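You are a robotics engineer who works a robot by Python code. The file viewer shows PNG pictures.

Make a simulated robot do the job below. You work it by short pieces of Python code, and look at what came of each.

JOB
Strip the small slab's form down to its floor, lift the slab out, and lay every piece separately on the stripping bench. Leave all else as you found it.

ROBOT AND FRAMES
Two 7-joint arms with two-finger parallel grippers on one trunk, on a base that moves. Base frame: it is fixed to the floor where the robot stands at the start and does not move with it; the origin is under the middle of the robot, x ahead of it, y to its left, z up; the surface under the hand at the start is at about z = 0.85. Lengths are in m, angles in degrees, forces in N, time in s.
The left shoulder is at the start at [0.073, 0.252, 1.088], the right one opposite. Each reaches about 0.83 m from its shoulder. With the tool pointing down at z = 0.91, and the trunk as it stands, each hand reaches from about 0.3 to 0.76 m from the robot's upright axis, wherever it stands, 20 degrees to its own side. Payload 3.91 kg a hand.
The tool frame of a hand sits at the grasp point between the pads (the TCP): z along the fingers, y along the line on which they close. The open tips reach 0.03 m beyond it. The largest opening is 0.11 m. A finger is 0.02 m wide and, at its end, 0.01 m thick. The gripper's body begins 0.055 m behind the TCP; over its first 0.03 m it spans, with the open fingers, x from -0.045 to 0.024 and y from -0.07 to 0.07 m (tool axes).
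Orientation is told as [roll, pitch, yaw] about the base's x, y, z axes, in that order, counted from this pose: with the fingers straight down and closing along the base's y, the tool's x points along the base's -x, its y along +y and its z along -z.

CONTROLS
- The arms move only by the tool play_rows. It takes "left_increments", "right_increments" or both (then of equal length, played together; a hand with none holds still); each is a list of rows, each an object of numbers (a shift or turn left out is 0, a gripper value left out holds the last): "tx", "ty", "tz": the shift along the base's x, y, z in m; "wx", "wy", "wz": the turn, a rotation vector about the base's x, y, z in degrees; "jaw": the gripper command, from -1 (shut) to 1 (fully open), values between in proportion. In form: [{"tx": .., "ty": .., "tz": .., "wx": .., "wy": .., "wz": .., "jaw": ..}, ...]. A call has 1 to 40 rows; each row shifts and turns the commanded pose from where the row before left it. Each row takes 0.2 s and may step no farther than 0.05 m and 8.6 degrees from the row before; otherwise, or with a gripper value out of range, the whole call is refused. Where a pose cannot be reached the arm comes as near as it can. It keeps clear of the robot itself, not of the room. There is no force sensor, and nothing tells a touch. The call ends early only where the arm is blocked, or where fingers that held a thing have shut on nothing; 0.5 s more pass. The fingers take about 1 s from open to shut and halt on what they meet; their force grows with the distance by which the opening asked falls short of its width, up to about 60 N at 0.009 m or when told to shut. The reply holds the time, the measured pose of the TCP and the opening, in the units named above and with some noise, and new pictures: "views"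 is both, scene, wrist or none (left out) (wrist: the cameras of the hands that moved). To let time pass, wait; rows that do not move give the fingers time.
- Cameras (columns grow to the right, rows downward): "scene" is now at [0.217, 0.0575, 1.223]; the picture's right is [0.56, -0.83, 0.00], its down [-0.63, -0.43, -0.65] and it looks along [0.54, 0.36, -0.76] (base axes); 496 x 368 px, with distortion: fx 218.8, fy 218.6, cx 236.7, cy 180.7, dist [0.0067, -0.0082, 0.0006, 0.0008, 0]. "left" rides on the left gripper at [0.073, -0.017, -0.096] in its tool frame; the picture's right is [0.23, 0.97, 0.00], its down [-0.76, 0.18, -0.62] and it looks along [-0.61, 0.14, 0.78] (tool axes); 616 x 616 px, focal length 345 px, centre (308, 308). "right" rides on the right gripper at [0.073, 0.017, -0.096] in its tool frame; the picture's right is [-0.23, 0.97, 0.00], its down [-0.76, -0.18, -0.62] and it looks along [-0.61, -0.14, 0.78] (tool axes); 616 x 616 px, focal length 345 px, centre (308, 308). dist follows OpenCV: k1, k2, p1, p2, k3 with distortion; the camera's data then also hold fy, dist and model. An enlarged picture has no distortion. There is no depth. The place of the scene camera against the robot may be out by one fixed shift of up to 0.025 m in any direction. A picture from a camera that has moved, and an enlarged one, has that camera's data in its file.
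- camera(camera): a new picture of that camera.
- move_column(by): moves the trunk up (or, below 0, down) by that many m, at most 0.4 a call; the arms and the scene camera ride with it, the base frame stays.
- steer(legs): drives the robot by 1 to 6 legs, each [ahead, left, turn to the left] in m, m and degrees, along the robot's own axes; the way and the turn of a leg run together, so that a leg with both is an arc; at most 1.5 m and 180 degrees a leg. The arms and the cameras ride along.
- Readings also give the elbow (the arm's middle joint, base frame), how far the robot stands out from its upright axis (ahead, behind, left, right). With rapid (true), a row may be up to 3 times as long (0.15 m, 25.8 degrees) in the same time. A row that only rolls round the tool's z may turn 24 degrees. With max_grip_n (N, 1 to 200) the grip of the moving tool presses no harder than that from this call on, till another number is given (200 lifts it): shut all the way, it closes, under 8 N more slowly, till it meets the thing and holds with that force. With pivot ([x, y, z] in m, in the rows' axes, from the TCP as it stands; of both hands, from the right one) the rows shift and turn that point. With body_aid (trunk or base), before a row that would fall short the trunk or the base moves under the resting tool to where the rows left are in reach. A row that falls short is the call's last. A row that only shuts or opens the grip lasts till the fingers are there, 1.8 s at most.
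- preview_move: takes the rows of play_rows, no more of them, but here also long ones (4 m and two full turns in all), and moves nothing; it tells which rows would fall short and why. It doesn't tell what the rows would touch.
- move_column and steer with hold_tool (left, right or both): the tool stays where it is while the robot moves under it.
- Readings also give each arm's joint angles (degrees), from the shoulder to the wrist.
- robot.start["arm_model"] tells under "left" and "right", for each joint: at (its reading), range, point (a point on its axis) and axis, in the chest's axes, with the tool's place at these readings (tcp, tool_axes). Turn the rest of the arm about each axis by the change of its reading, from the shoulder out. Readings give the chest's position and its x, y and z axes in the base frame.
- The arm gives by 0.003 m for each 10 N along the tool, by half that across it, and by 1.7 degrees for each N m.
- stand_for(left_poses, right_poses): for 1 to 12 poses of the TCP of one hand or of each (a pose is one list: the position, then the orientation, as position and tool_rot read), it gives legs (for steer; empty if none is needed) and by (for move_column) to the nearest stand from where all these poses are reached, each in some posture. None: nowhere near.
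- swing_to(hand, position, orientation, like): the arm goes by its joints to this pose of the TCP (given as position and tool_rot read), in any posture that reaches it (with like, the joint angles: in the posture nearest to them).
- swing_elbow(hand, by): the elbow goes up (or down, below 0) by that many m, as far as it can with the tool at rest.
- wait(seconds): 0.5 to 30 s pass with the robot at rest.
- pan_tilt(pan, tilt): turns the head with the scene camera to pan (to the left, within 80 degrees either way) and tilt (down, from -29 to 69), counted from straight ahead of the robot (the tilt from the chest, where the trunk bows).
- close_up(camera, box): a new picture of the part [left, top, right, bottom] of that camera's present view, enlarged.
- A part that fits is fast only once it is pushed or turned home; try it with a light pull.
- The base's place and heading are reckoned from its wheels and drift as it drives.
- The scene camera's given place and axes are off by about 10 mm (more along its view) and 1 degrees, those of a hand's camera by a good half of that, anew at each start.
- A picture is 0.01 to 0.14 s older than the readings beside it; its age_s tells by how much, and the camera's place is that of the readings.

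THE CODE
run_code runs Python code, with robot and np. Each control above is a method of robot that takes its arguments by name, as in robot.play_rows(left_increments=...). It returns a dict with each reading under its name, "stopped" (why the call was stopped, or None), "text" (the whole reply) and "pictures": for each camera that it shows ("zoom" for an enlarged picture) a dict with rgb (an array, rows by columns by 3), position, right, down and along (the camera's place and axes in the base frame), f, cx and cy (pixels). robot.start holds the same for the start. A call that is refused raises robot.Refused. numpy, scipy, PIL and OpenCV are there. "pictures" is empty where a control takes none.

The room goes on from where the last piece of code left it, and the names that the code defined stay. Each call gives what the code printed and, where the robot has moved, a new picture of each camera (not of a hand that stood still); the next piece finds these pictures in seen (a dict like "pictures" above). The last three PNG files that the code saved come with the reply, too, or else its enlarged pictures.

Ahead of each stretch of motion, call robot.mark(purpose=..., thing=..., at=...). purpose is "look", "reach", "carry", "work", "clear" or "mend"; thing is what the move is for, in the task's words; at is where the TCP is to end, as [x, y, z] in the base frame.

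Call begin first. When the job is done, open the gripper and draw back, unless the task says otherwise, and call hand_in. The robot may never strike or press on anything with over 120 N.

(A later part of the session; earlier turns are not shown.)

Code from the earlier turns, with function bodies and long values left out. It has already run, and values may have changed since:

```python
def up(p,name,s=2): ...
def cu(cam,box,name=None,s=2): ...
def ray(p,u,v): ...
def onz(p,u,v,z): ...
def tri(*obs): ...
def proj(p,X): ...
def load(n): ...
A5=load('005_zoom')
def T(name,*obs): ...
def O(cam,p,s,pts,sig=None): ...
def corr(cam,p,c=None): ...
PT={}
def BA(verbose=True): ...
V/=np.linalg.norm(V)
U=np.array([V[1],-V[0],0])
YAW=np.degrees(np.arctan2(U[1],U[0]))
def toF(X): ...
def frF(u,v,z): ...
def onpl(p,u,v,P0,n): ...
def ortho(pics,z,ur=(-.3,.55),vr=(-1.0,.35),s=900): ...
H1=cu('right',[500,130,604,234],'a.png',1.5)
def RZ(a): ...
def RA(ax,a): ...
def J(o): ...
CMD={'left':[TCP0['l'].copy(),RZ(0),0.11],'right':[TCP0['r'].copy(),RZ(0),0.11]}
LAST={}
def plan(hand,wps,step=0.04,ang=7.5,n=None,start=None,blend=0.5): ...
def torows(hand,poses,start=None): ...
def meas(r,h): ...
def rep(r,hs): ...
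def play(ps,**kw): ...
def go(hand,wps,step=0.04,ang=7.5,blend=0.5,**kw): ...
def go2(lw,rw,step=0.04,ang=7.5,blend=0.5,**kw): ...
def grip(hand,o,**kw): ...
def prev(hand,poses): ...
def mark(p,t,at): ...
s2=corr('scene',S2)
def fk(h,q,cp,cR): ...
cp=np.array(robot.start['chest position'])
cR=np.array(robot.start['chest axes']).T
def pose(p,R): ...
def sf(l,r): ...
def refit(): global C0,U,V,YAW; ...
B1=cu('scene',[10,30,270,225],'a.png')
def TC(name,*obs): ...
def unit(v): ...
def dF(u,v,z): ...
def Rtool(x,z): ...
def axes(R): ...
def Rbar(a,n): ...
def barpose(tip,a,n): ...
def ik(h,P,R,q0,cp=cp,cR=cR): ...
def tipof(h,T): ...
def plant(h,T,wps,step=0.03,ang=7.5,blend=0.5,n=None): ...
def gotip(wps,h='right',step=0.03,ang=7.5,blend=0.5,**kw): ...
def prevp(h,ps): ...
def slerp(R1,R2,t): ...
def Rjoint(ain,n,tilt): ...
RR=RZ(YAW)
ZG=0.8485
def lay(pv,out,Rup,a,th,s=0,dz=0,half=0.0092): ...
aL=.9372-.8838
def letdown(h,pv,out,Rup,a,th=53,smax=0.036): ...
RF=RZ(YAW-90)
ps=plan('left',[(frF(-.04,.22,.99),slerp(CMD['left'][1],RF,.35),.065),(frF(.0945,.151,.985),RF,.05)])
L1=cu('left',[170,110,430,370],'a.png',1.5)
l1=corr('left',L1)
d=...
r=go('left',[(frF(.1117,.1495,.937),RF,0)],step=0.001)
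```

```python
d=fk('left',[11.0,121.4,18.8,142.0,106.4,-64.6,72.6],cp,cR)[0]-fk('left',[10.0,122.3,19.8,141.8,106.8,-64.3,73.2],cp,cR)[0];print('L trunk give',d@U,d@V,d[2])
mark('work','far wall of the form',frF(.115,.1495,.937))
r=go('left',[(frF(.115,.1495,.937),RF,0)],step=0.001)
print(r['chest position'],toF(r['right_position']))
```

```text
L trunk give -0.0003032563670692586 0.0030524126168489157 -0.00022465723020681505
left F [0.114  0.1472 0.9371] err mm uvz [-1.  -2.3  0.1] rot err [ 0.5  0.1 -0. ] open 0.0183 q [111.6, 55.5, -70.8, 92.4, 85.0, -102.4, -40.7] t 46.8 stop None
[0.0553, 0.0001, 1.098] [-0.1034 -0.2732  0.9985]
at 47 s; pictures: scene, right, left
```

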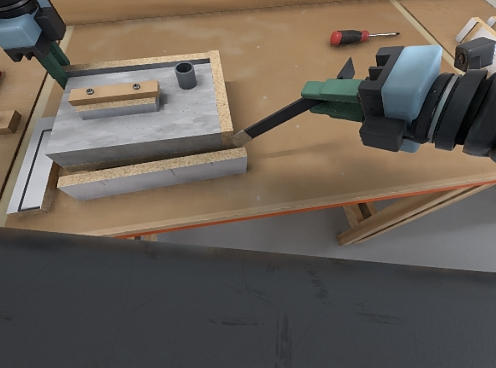

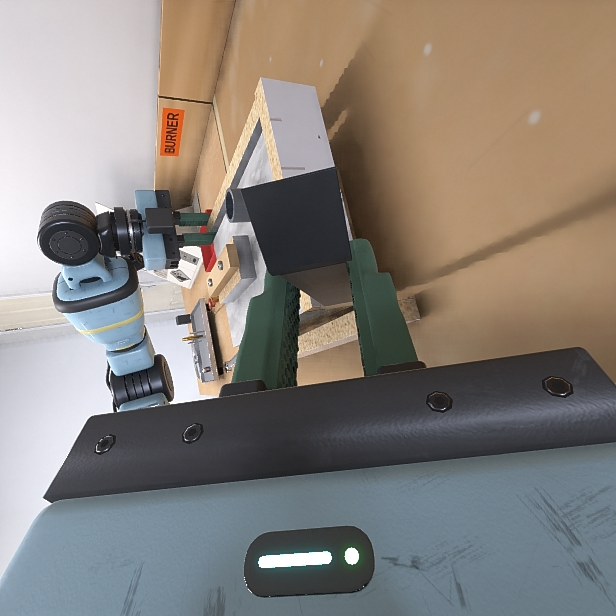

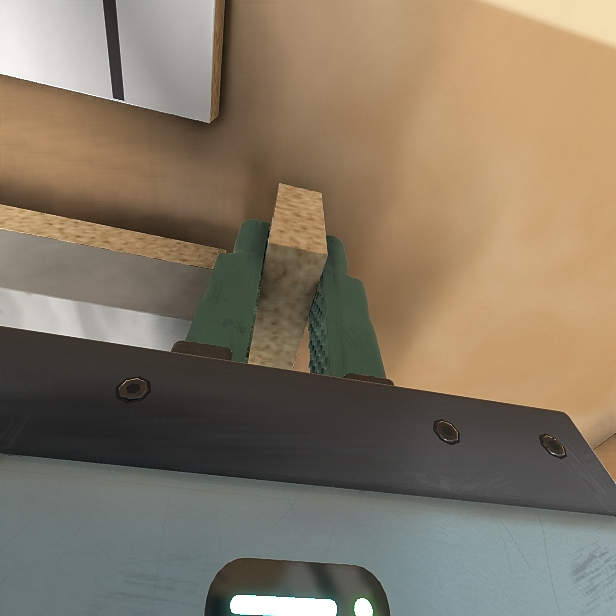

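```python
print('back edge',toF(onz(s2,132/2,51/2,ZG)),toF(onz(s2,400/2,28/2,ZG)))
pvF=frF(.143,.175,ZG)
ps=plan('left',[(frF(.122,.168,.942),RF,0),(frF(.143,.195,.935),RA(U,-15)*RZ(YAW-20),0),(*lay(pvF,V,RR,aL,53,dz=.016),0),(*lay(pvF,V,RR,aL,53,dz=.001),0,.008)],ang=7)
r=prevp('left',ps+letdown('left',pvF,V,RR,aL))
END_T=axes(RF).T@dF(.009,-.279,-.053)
print(np.array([toF(p+axes(R)@END_T) for p,R,o in ps]))
```

```text
back edge [0.458  0.2674 0.8485] [ 0.4521 -0.1242  0.8485]
30 every row is in reach
[[ 0.1263 -0.125   0.8853]
 [ 0.1455 -0.1113  0.8909]
 [ 0.1781 -0.1038  0.8959]
 [ 0.2119 -0.0939  0.9002]
 [ 0.2447 -0.0801  0.9039]
 [ 0.2759 -0.0627  0.9067]
 [ 0.3047 -0.0423  0.9087]
 [ 0.3318 -0.0183  0.91  ]
 [ 0.3562  0.0085  0.9103]
 [ 0.3776  0.0379  0.9097]
 [ 0.3953  0.0686  0.9083]
 [ 0.4075  0.0962  0.9058]
 [ 0.4123  0.1117  0.9019]
 [ 0.4153  0.1246  0.8968]
 [ 0.4178  0.1373  0.8906]
 [ 0.4198  0.1502  0.8831]
 [ 0.4212  0.1629  0.8746]
 [ 0.4219  0.1729  0.8653]
 [ 0.422   0.1752  0.8571]
 [ 0.422   0.1752  0.851 ]
 [ 0.422   0.1752  0.8499]]
at 47 s; pictures: scene
```

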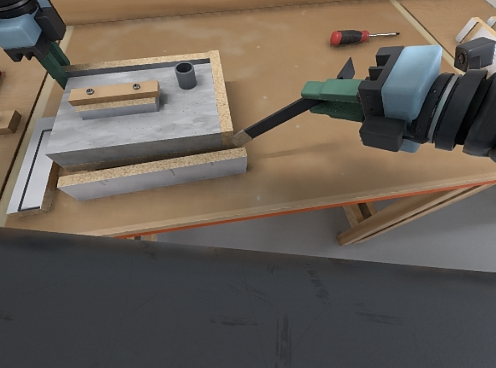

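```python
mark('carry','far wall of the form',ps[-1][0])
r=play({'left':ps})
M1=cu('scene',[0,0,140,105],'a.png',2)
```

```text
left F [0.1428 0.2114 0.8896] err mm uvz [-0.2 -0.7  0.6] rot err [ 0.   0.  -0.2] open 0.0183 q [88.2, 65.8, -56.2, 69.1, 129.3, -78.8, 7.0] t 51.1 stop None
at 51 s; pictures: scene, left, a.png
```

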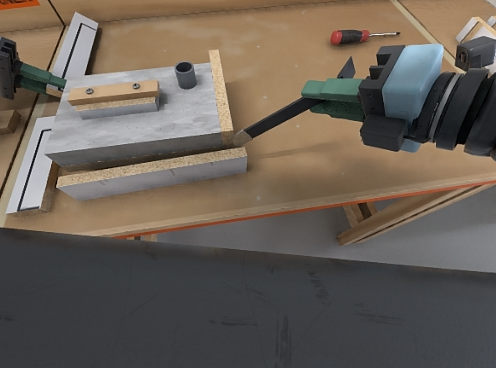

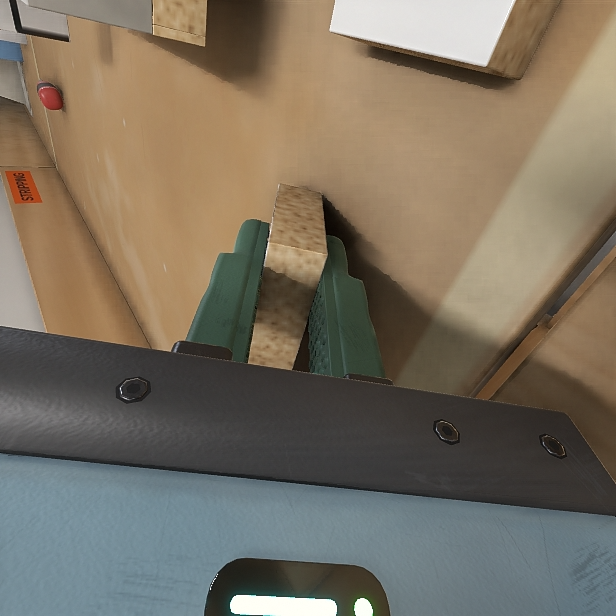

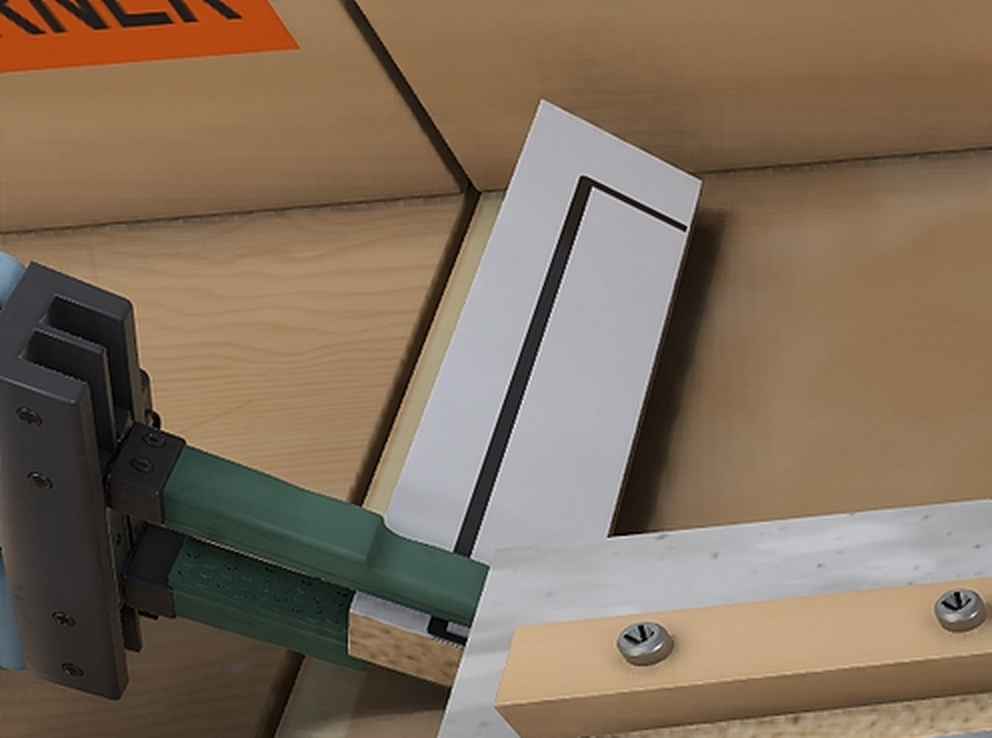

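```python
ps=letdown('left',pvF,V,RR,aL)
mark('clear','far wall of the form',ps[-1][0])
r=play({'left':ps})
ps=plan('left',[(frF(.09,.17,1.015),slerp(CMD['left'][1],RF,.4),.076),(frF(0,.0245,1.015),RF,.076)]);rr=prevp('left',ps)
if 'every row' in rr['text'] and not r['stopped']:
    mark('reach','blockout of the form',frF(0,.0245,.971))
    r=play({'left':ps})
    L1=cu('left',[130,80,470,420],'a.png',1.5)
    l1=corr('left',L1)
    for n in ('h_nl','h_fl','k_nl'): print(n,toF(PT[n]),proj(l1,PT[n])*1.5)
```

```text
left F [0.1427 0.2446 0.9426] err mm uvz [-0.3 -0.2 -0. ] rot err [ 0.   0.  -0.2] open 0.0764 q [94.2, 68.0, -55.7, 66.1, 129.7, -86.3, 8.7] t 53.4 stop None
16 every row is in reach
left F [0.     0.0246 1.0137] err mm uvz [ 0.   0.1 -1.3] rot err [ 0.1  0.1 -0. ] open 0.0764 q [129.5, 47.0, -80.4, 111.4, 101.9, -102.8, -10.0] t 57.0 stop None
h_nl [-0.0127  0.091   0.9663] [ 445.2904 -117.6074]
h_fl [0.0126 0.091  0.9663] [645.2416 -57.8592]
k_nl [-0.0253  0.0839  0.9558] [342.9261 -78.0626]
at 57 s; pictures: scene, left, a.png
```

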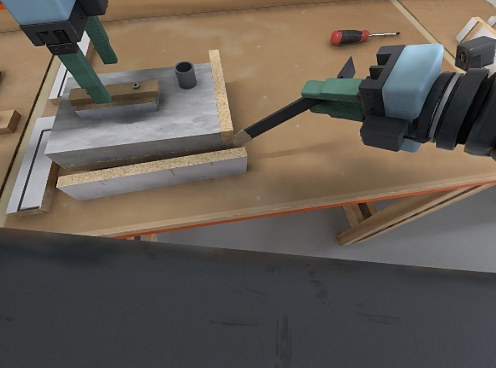

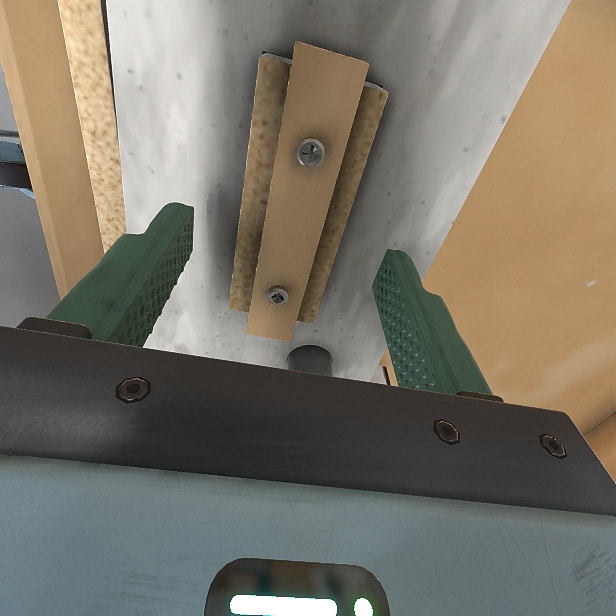

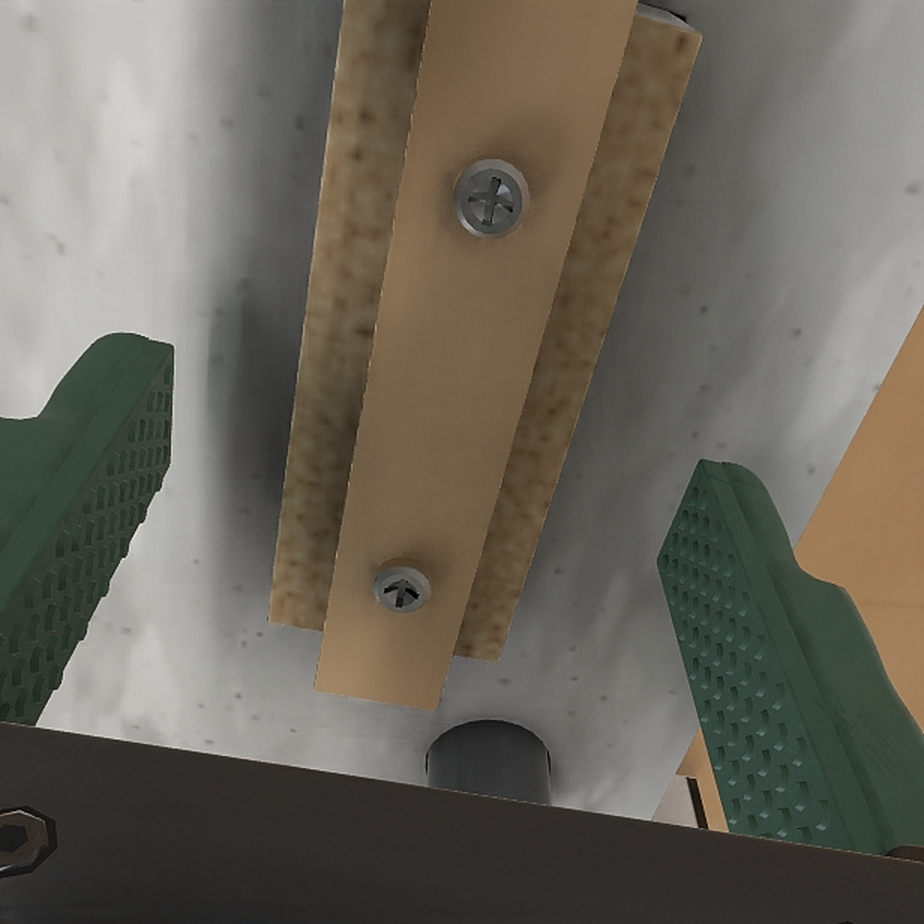

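```python
LB=seen['left'];LB1=L1
r=go('left',[(frF(0,.0245,.970),RF,.07)],step=0.025)
r=grip('left',0)
q0=r['left_joint angles']
mark('work','blockout of the form',frF(0,.0245,.983))
r=go('left',[(frF(0,.0245,.983),RF,0)],step=0.004)
def force(h,r,q0):
    p,R=meas(r,h);c=np.array(r['chest axes']).T
    d=fk(h,r[h+'_joint angles'],np.zeros(3),c)[0]-fk(h,q0,np.zeros(3),c)[0]
    e=CMD[h][0]-p-d;A=axes(R);F=A@((A.T@e)/[.00015,.00015,.0003]);print('give',d,'force if stuck uvz',F@U,F@V,F[2])
force('left',r,q0)
M1=cu('scene',[20,40,260,220],'a.png',2)
```

```text
left F [-0.0012  0.0236  0.9695] err mm uvz [-1.2 -0.9 -0.5] rot err [ 0.1  0.2 -0. ] open 0.0706 q [124.5, 48.0, -82.0, 113.9, 97.0, -99.0, -9.6] t 58.2 stop None
left F [0.0003 0.0226 0.9693] err mm uvz [ 0.3 -1.9 -0.7] rot err [0.1 0.1 0.1] open 0.0491 q [124.5, 48.1, -82.0, 113.8, 96.9, -98.9, -9.6] t 59.2 stop None
left F [0.0003 0.0226 0.9693] err mm uvz [  0.3  -1.9 -13.7] rot err [0.1 0.1 0.1] open 0.0491 q [124.5, 48.1, -81.8, 114.2, 96.9, -99.1, -9.4] t 60.5 stop None
give [-0.0017 -0.0006  0.0009] force if stuck uvz 10.04978430808941 13.56114290248537 42.71282481820751
at 61 s; pictures: scene, left, a.png
```

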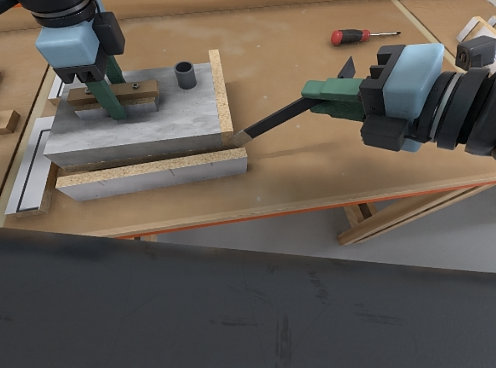

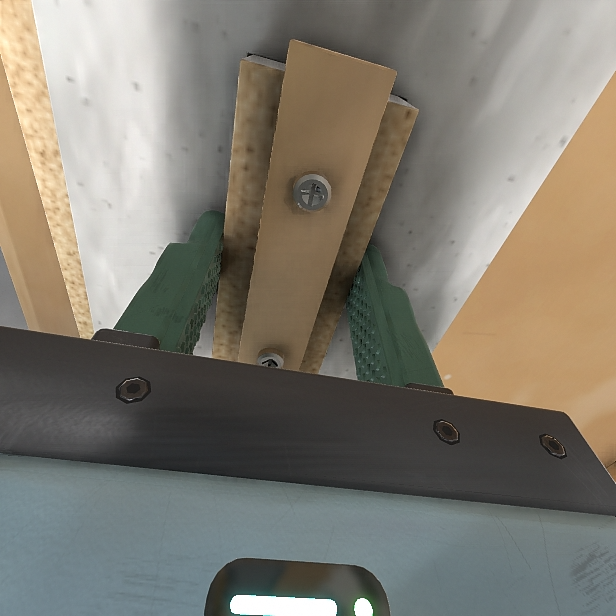

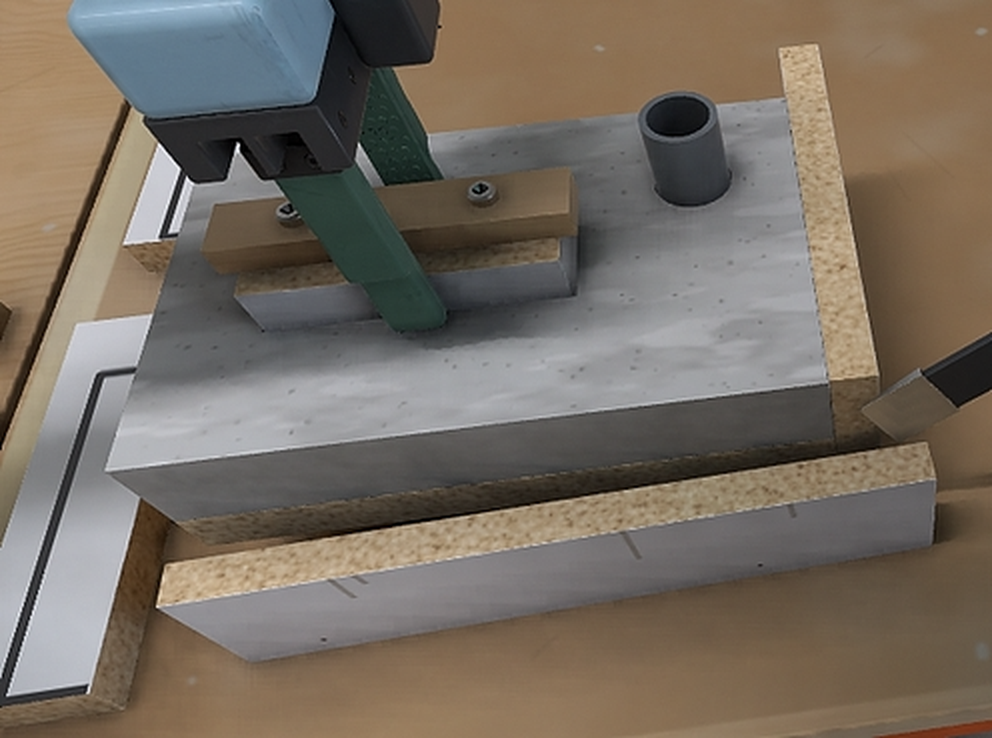

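```python
mark('work','blockout of the form',frF(0,.0245,.994))
r=go('left',[(frF(-.002,.023,.994),RF,0)],step=0.003)
force('left',r,q0)
M1=cu('scene',[20,40,260,220],'a.png',2)
```

```text
left F [0.0004 0.0225 0.9697] err mm uvz [  2.4  -0.5 -24.3] rot err [ 0.3  0.4 -0.1] open 0.0492 q [124.6, 47.9, -81.7, 114.2, 97.2, -99.6, -9.1] t 61.8 stop None
give [-0.003  -0.0009  0.0021] force if stuck uvz 4.30283781579148 5.0091218945959834 73.91881753195119
at 62 s; pictures: scene, a.png
```

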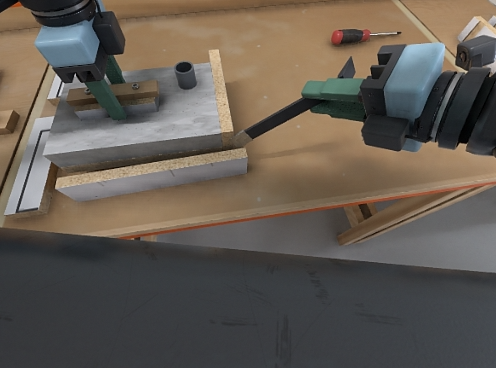

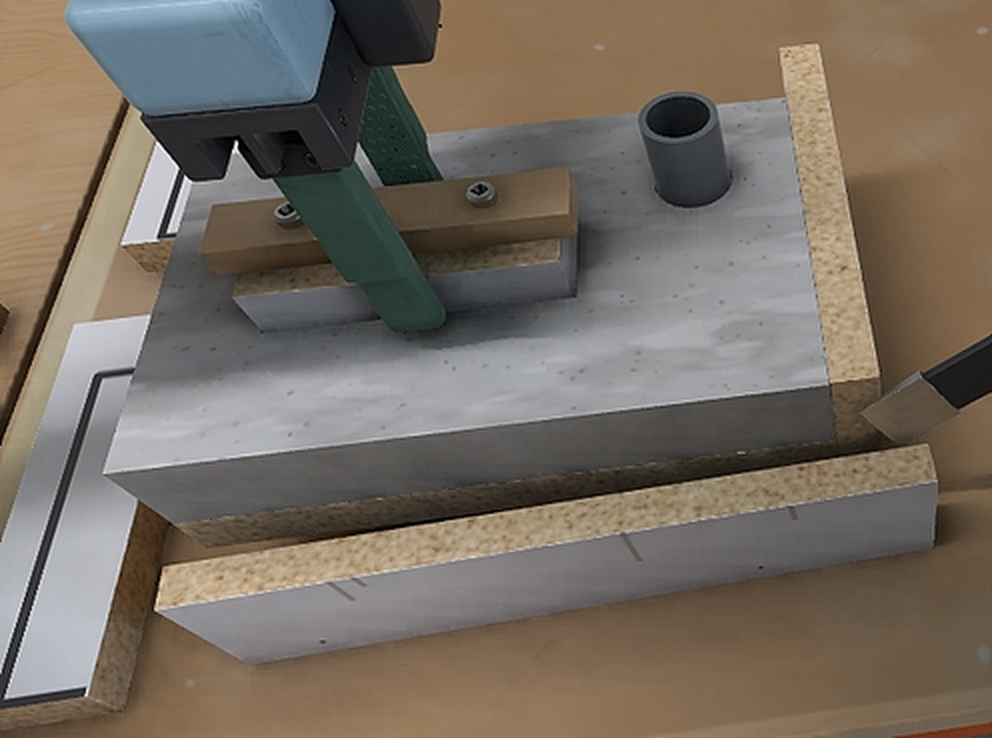

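```python
LC=robot.camera(camera='left')['pictures']['left'];LC1=cu('left',[230,130,400,300],'a.png',1.5);MC=M1
mark('clear','blockout of the form',frF(0,.0235,.970))
r=go('left',[(frF(0,.0235,.970),RF,0)],step=0.012)
r=grip('left',.062)
sL=TC('screw L',('left',LB1,493,201,1.5),('left',LC,311,196,1),('scene',A5,335,321,2),('scene',B1,310,233,2))
sR=TC('screw R',('left',LB1,401,594,1.5),('scene',A5,700,405,2),('scene',B1,486,215,2),('right',H1,570,450,1.5))
TC('batten nl',('left',LB,296,41.5,1),('left',LC,290,40,1),('scene',A5,153,341,2))
TC('batten fl',('left',LB,369,62,1),('left',LC,397,70,1),('scene',A5,210,263,2))
TC('batten nr',('left',LB1,314,690,1.5),('scene',A5,854,511,2),('right',H1,112,467,1.5))
TC('batten fr',('left',LB1,437,710,1.5),('scene',A5,889,418,2),('right',H1,148,729,1.5))
lb1=corr('left',LB1)
for z in (.969,.970,.971): print(z,toF(onz(lb1,493/1.5,201/1.5,z)),toF(onz(lb1,401/1.5,594/1.5,z)),toF(onz(corr('left',LC),311,196,z)),np.linalg.norm(onz(lb1,454/1.5,198/1.5,z)-onz(lb1,530/1.5,198/1.5,z)))
```

```text
left F [0.0004 0.0225 0.9697] err mm uvz [ 0.4 -1.  -0.3] rot err [ 0.3  0.4 -0.1] open 0.0491 q [125.3, 47.8, -82.8, 113.5, 97.4, -98.9, -9.8] t 63.1 stop None
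left F [-0.0016  0.0242  0.9705] err mm uvz [-1.6  0.7  0.5] rot err [-0.   0.1  0.1] open 0.062 q [125.3, 48.2, -82.7, 114.0, 97.3, -98.6, -9.7] t 63.7 stop None
screw L [0.0008 0.0588 0.97  ] [0.0006, 0.0003, 0.001, 0.0002]
screw R [-0.0001 -0.0113  0.9706] [0.0006, 0.0006, 0.0004, 0.0003]
batten nl [-0.0119  0.0908  0.9659] [0.0008, 0.0003, 0.0006]
batten fl [0.0137 0.091  0.9658] [0.0008, 0.0006, 0.0005]
batten nr [-0.013  -0.0427  0.9664] [0.0005, 0.0005, 0.0001]
batten fr [ 0.0128 -0.0427  0.9664] [0.0005, 0.0002, 0.0002]
0.969 [0.0011 0.0579 0.969 ] [ 0.0004 -0.0131  0.969 ] [0.0011 0.0583 0.969 ] 0.010711982139305866
0.97 [0.001  0.0582 0.97  ] [ 0.0003 -0.0123  0.97  ] [0.001  0.0587 0.97  ] 0.010635891815428542
0.971 [0.0009 0.0584 0.971 ] [ 0.0003 -0.0116  0.971 ] [0.0009 0.059  0.971 ] 0.010559801491551217
at 64 s; pictures: scene, left, a.png
```

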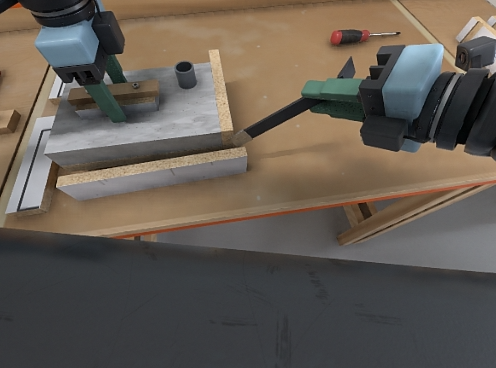

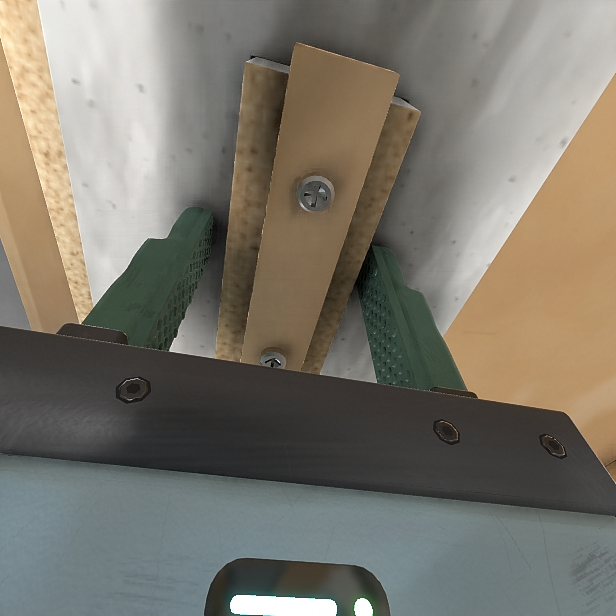

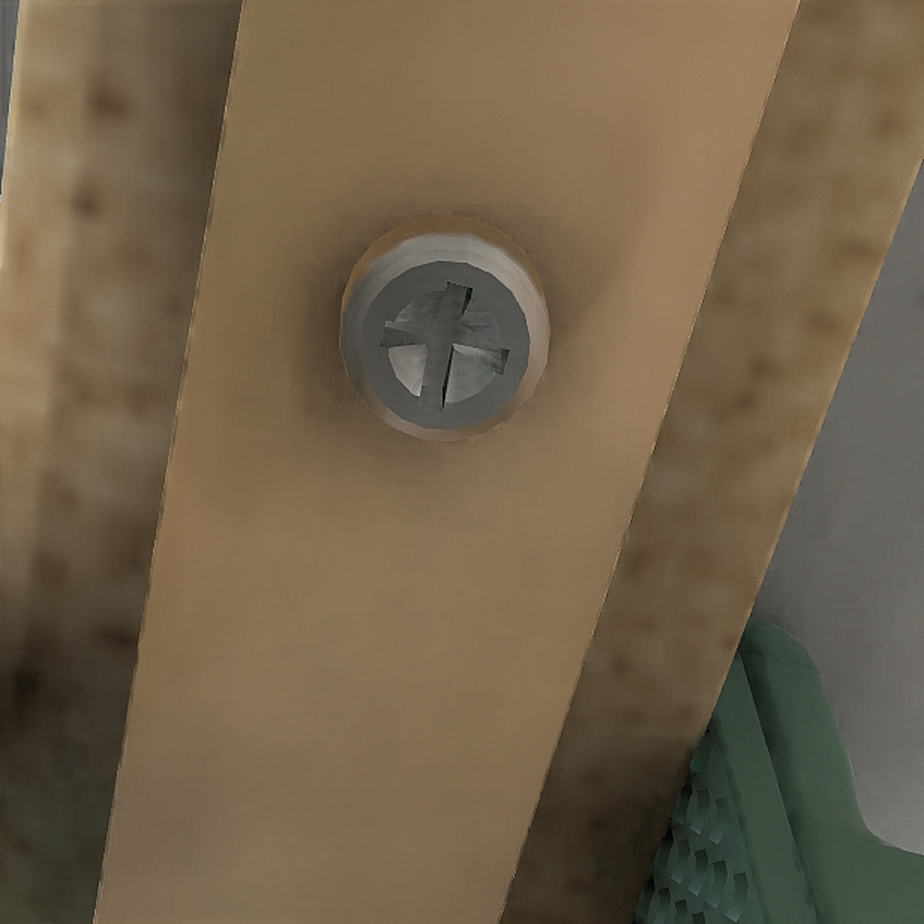

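```python
SL=(0.0006,0.0586);SR=(0.0003,-0.0114)
mark('reach','screw of the blockout',frF(*SL,.9963))
r=go('left',[(frF(0.0003,.045,.992),RF,.06),(frF(*SL,1.004),RF,.035),(frF(*SL,1.002),RF,.022),(frF(*SL,.9963),RF,.022,.01)],step=0.025)
r=grip('left',0)
L1=cu('left',[220,170,360,310],'a.png',1.5)
M1=cu('scene',[50,60,130,120],'b.png',2)
```

```text
left F [-0.0023  0.0579  0.9987] err mm uvz [-2.9 -0.7  2.4] rot err [-0.1  0.1 -0. ] open 0.0215 q [127.3, 53.2, -80.1, 114.7, 100.3, -102.0, -13.2] t 65.1 stop None
left F [0.0009 0.0585 0.9985] err mm uvz [ 0.3 -0.1  2.2] rot err [-0.3  0.  -0.1] open 0.0094 q [127.3, 53.1, -80.0, 114.6, 100.2, -101.9, -13.3] t 65.7 stop None
at 66 s; pictures: scene, left, a.png, b.png
```

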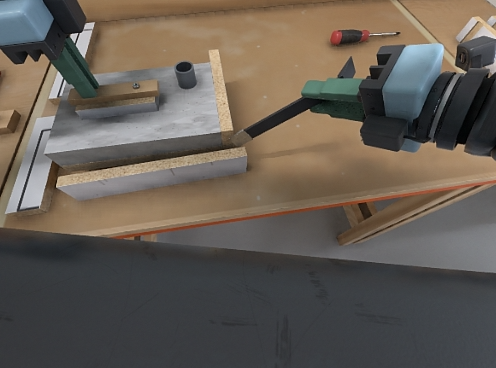

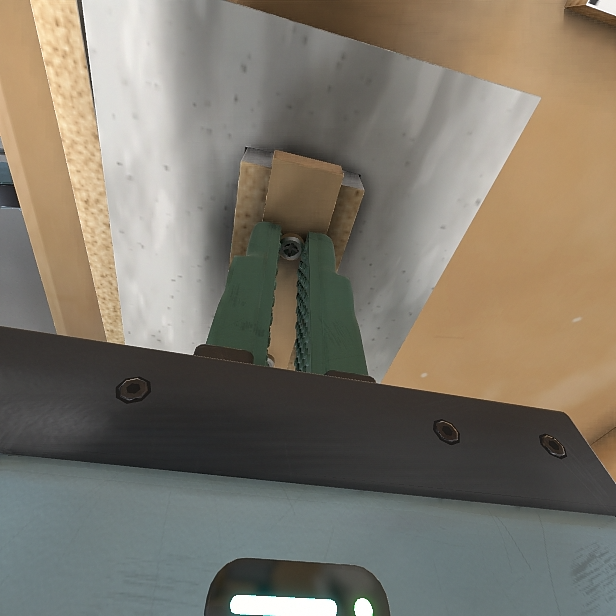

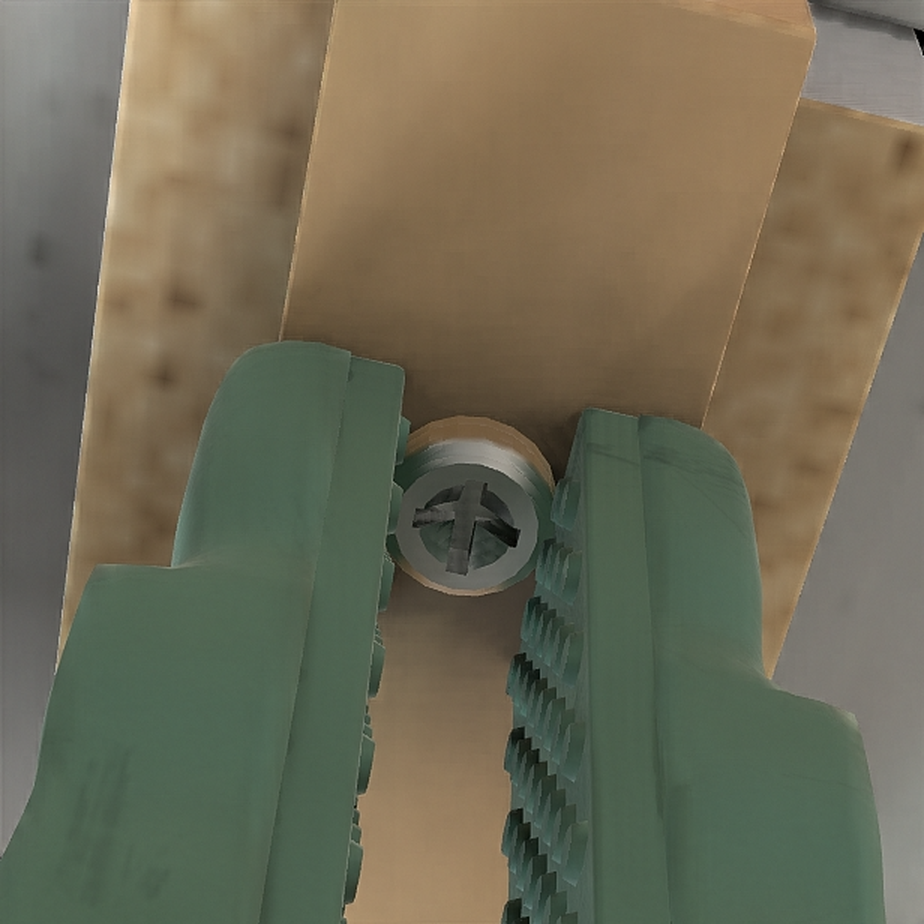

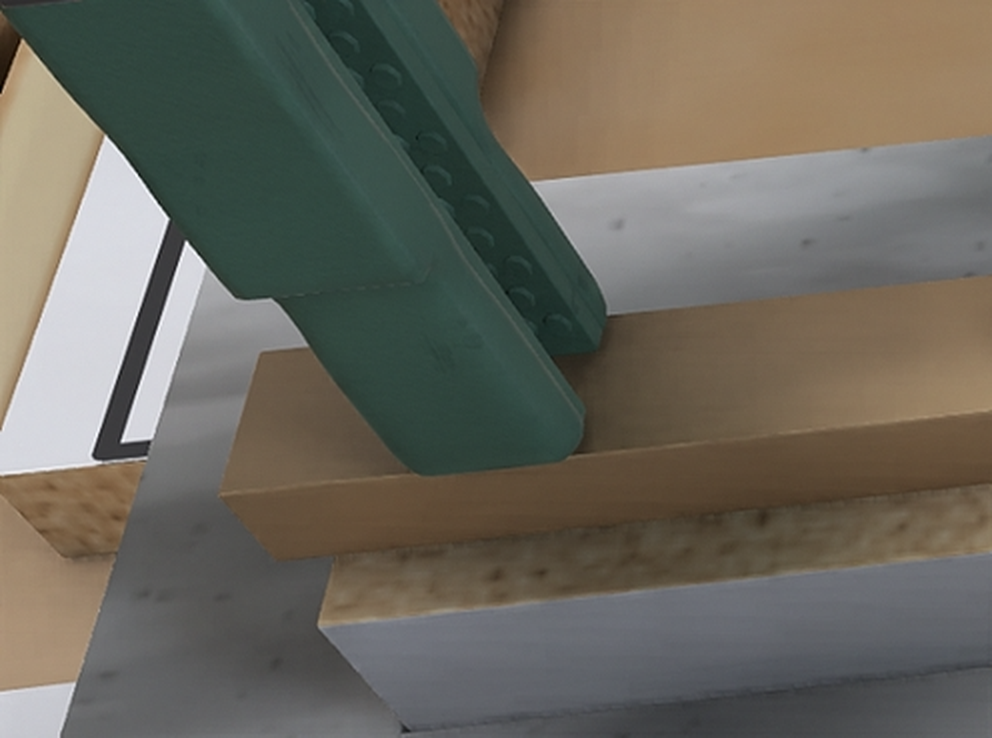

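```python
def roll(h,deg,per=23.5,o=None):
    p,R,j=CMD[h];n=int(np.ceil(abs(deg)/per));ax=-axes(R)[:,2]
    return [(p,RA(ax,deg*(i+1)/n)*R,j if o is None else o) for i in range(n)]
mark('work','screw of the blockout',frF(*SL,.9982))
p=frF(*SL,.9982)
ps=[(p,RZ(6)*RF,0)]+[(p,RZ(6+19*(i+1))*RF,0) for i in range(6)]
r=play({'left':ps})
L1=cu('left',[220,170,360,310],'a.png',1.5)
```

```text
left F [0.0017 0.0613 0.9976] err mm uvz [ 1.1  2.7 -0.6] rot err [ 0.1 -0.2  0.1] open 0.0094 q [132.2, 53.5, -85.8, 114.4, 101.7, -99.4, 106.0] t 67.7 stop None
at 68 s; pictures: scene, left, a.png
```

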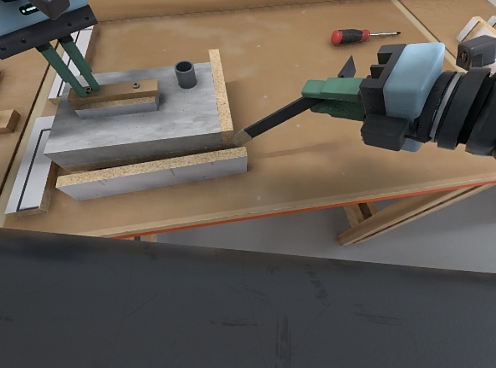

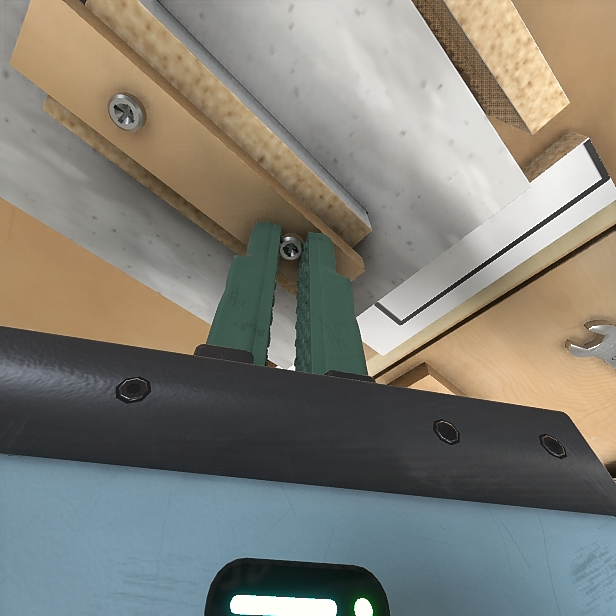

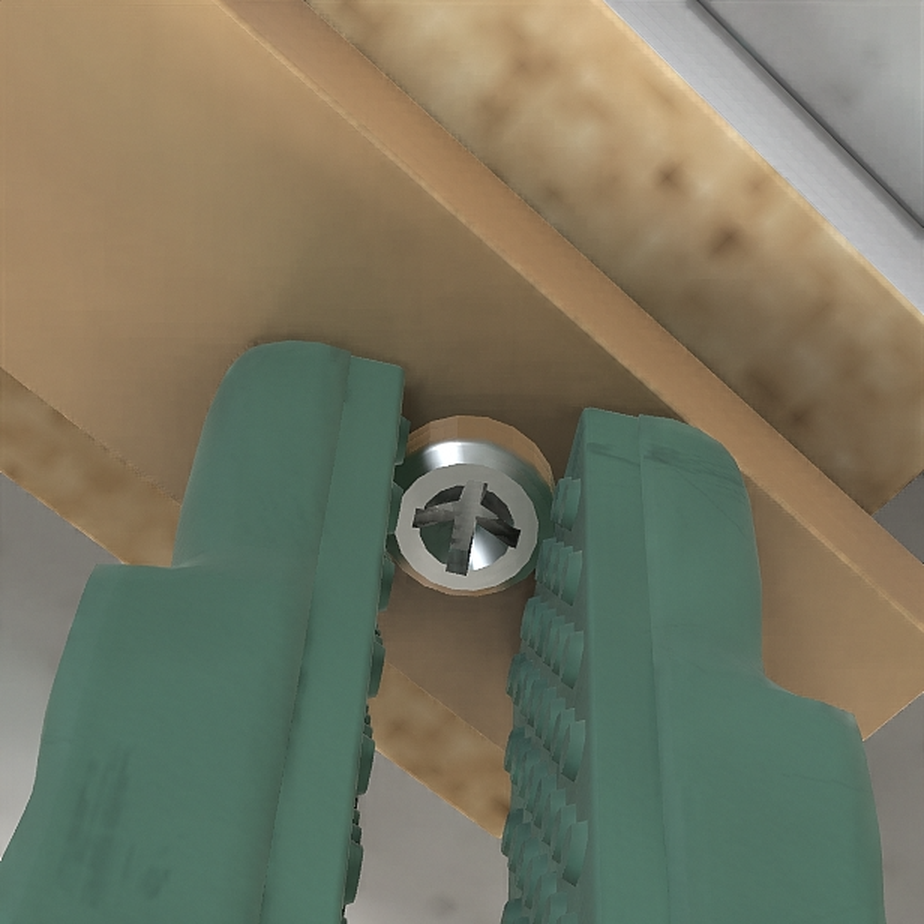

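```python
SL=(0.0005,0.0597)
def j7(h): return LAST[h+'_joint angles'][6]
def rollto(h,deg,p,o,per=23.5):
    """first row shifts to p with a small turn, the others only roll"""
    _,R,_=CMD[h];s=np.sign(deg)*8;n=int(np.ceil((abs(deg)-8)/per))
    return [(p,RZ(s+(deg-s)*i/n)*R,o) for i in range(n+1)]
r=play({'left':rollto('left',60,frF(*SL,.9988),0)})
zz=r['left_position'][2]
r=grip('left',.02)
r=play({'left':rollto('left',-330,frF(*SL,.9988),.02)})
r=grip('left',0)
La=robot.camera(camera='left')['pictures']['left']
r=play({'left':rollto('left',330,frF(*SL,1.001),0)})
L1=cu('left',[220,170,360,310],'a.png',1.5)
M1=cu('scene',[50,60,130,120],'b.png',2)
```

```text
left F [-0.0002  0.0621  1.0004] err mm uvz [-0.7  2.4  1.6] rot err [ 0.3 -0.3 -0.2] open 0.0094 q [134.5, 53.8, -89.0, 114.8, 102.4, -97.9, 165.5] t 68.8 stop None
left F [-0.0002  0.0595  0.9988] err mm uvz [-0.7 -0.2  0. ] rot err [-0.1  0.  -0.1] open 0.0205 q [134.4, 53.8, -88.8, 114.8, 102.6, -97.5, 165.6] t 69.4 stop None
left F [-0.0005  0.06    0.9994] err mm uvz [-1.   0.3  0.6] rot err [ 0.2  0.  -0.4] open 0.0205 q [121.3, 52.3, -72.6, 114.8, 98.1, -106.3, -163.0] t 72.9 stop None
left F [0.     0.0598 0.9993] err mm uvz [-0.5  0.1  0.5] rot err [ 0.2 -0.1 -0. ] open 0.0088 q [121.4, 52.3, -72.6, 114.7, 98.0, -106.3, -162.6] t 73.4 stop None
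left F [0.0008 0.0601 1.001 ] err mm uvz [0.3 0.4 0. ] rot err [0.  0.  0.4] open 0.0088 q [135.1, 53.7, -89.3, 114.5, 103.0, -97.6, 166.0] t 76.9 stop None
at 77 s; pictures: scene, left, a.png, b.png
```

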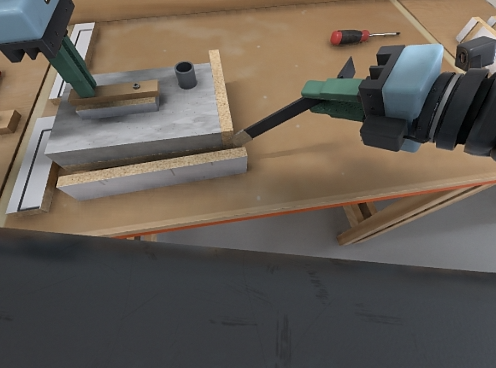

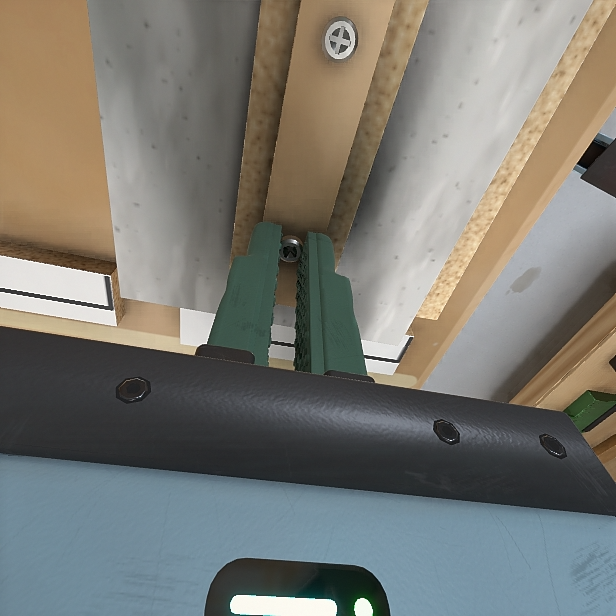

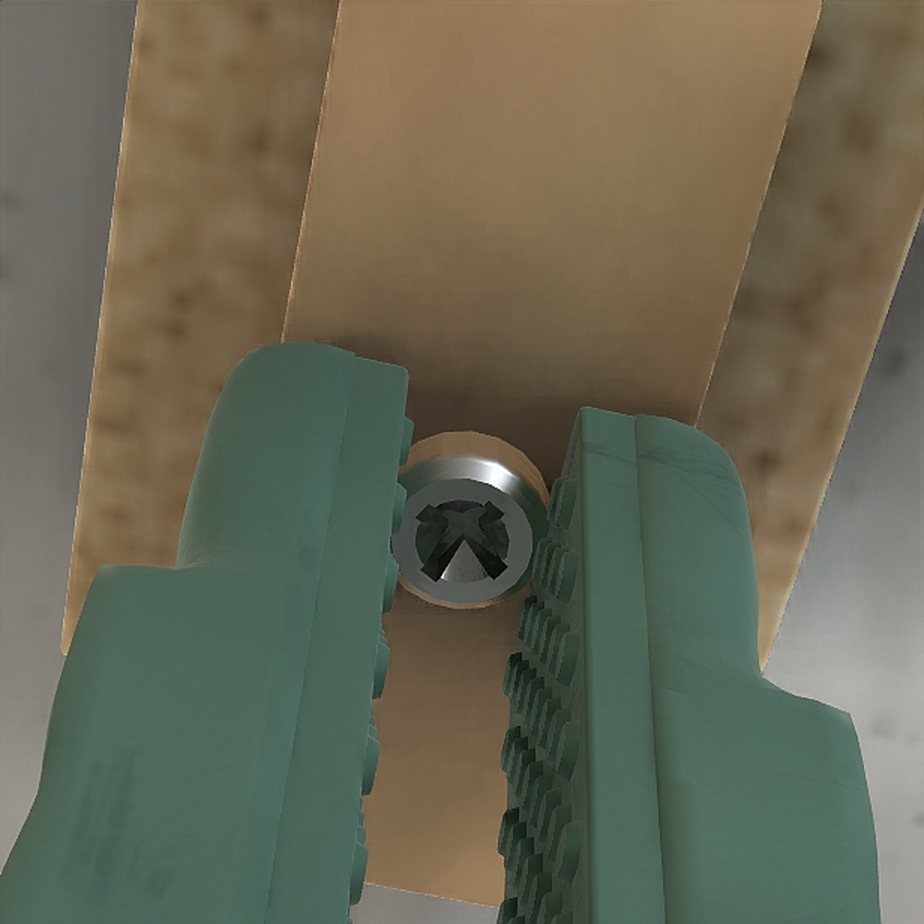

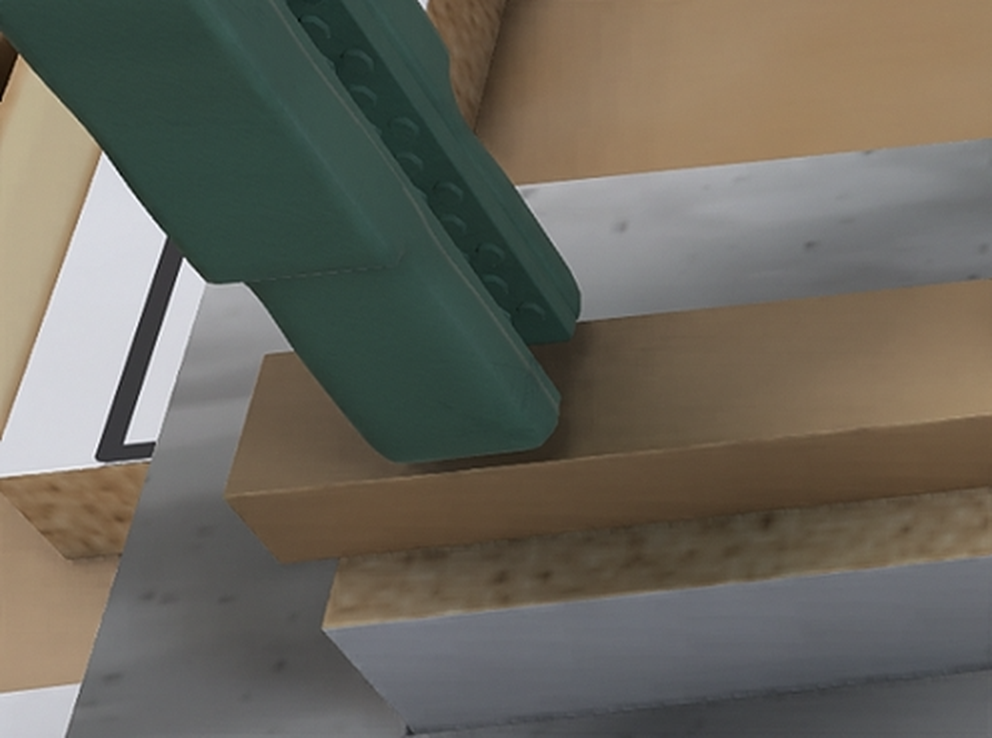

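```python
r=play({'left':[(frF(*SL,1.005),CMD['left'][1],0)]})
zz=r['left_position'][2]
def stroke(S,z0,bias=0.0055):
    r=play({'left':[(frF(*S,LAST['left_position'][2]),CMD['left'][1],0.02)]*1+[]})
    r=play({'left':rollto('left',-330,frF(*S,z0),.02)})
    r=grip('left',0);za=r['left_position'][2]
    if r['left_opening']<0.007: print('missed');return None
    r=play({'left':rollto('left',330,frF(*S,z0+bias),0)})
    print('rise',r['left_position'][2]-za);return r['left_position'][2]-za
if zz<1.0032:
    rise=stroke(SL,0.9995)
L1=cu('left',[220,170,360,310],'a.png',1.5)
M1=cu('scene',[50,60,130,120],'b.png',2)
```

```text
left F [0.0009 0.0601 1.001 ] err mm uvz [ 0.4  0.4 -4. ] rot err [ 0.3  0.2 -0.1] open 0.0088 q [135.1, 53.5, -89.2, 114.5, 103.1, -97.9, 165.7] t 77.3 stop None
left F [-0.0001  0.0593  1.0007] err mm uvz [-0.6 -0.4 -0.3] rot err [ 0.1 -0.5 -0. ] open 0.02 q [135.0, 53.6, -89.1, 114.8, 102.7, -97.7, 165.9] t 78.0 stop None
left F [-0.0006  0.059   0.9994] err mm uvz [-1.1 -0.7 -0.1] rot err [ 0.1  0.  -0.1] open 0.02 q [121.7, 52.4, -73.0, 114.7, 98.2, -106.1, -162.8] t 81.4 stop None
left F [-0.0002  0.059   0.9994] err mm uvz [-0.7 -0.7 -0.1] rot err [ 0.1  0.  -0.1] open 0.0093 q [121.7, 52.3, -73.0, 114.6, 98.2, -106.1, -162.8] t 82.0 stop None
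left F [0.     0.0598 1.0005] err mm uvz [-0.5  0.1 -4.5] rot err [ 0.   0.1 -0.1] open 0.0093 q [136.6, 53.6, -91.0, 114.7, 103.6, -96.8, 165.5] t 85.5 stop None
rise 0.0010999999999999899
at 85 s; pictures: scene, a.png, b.png
```

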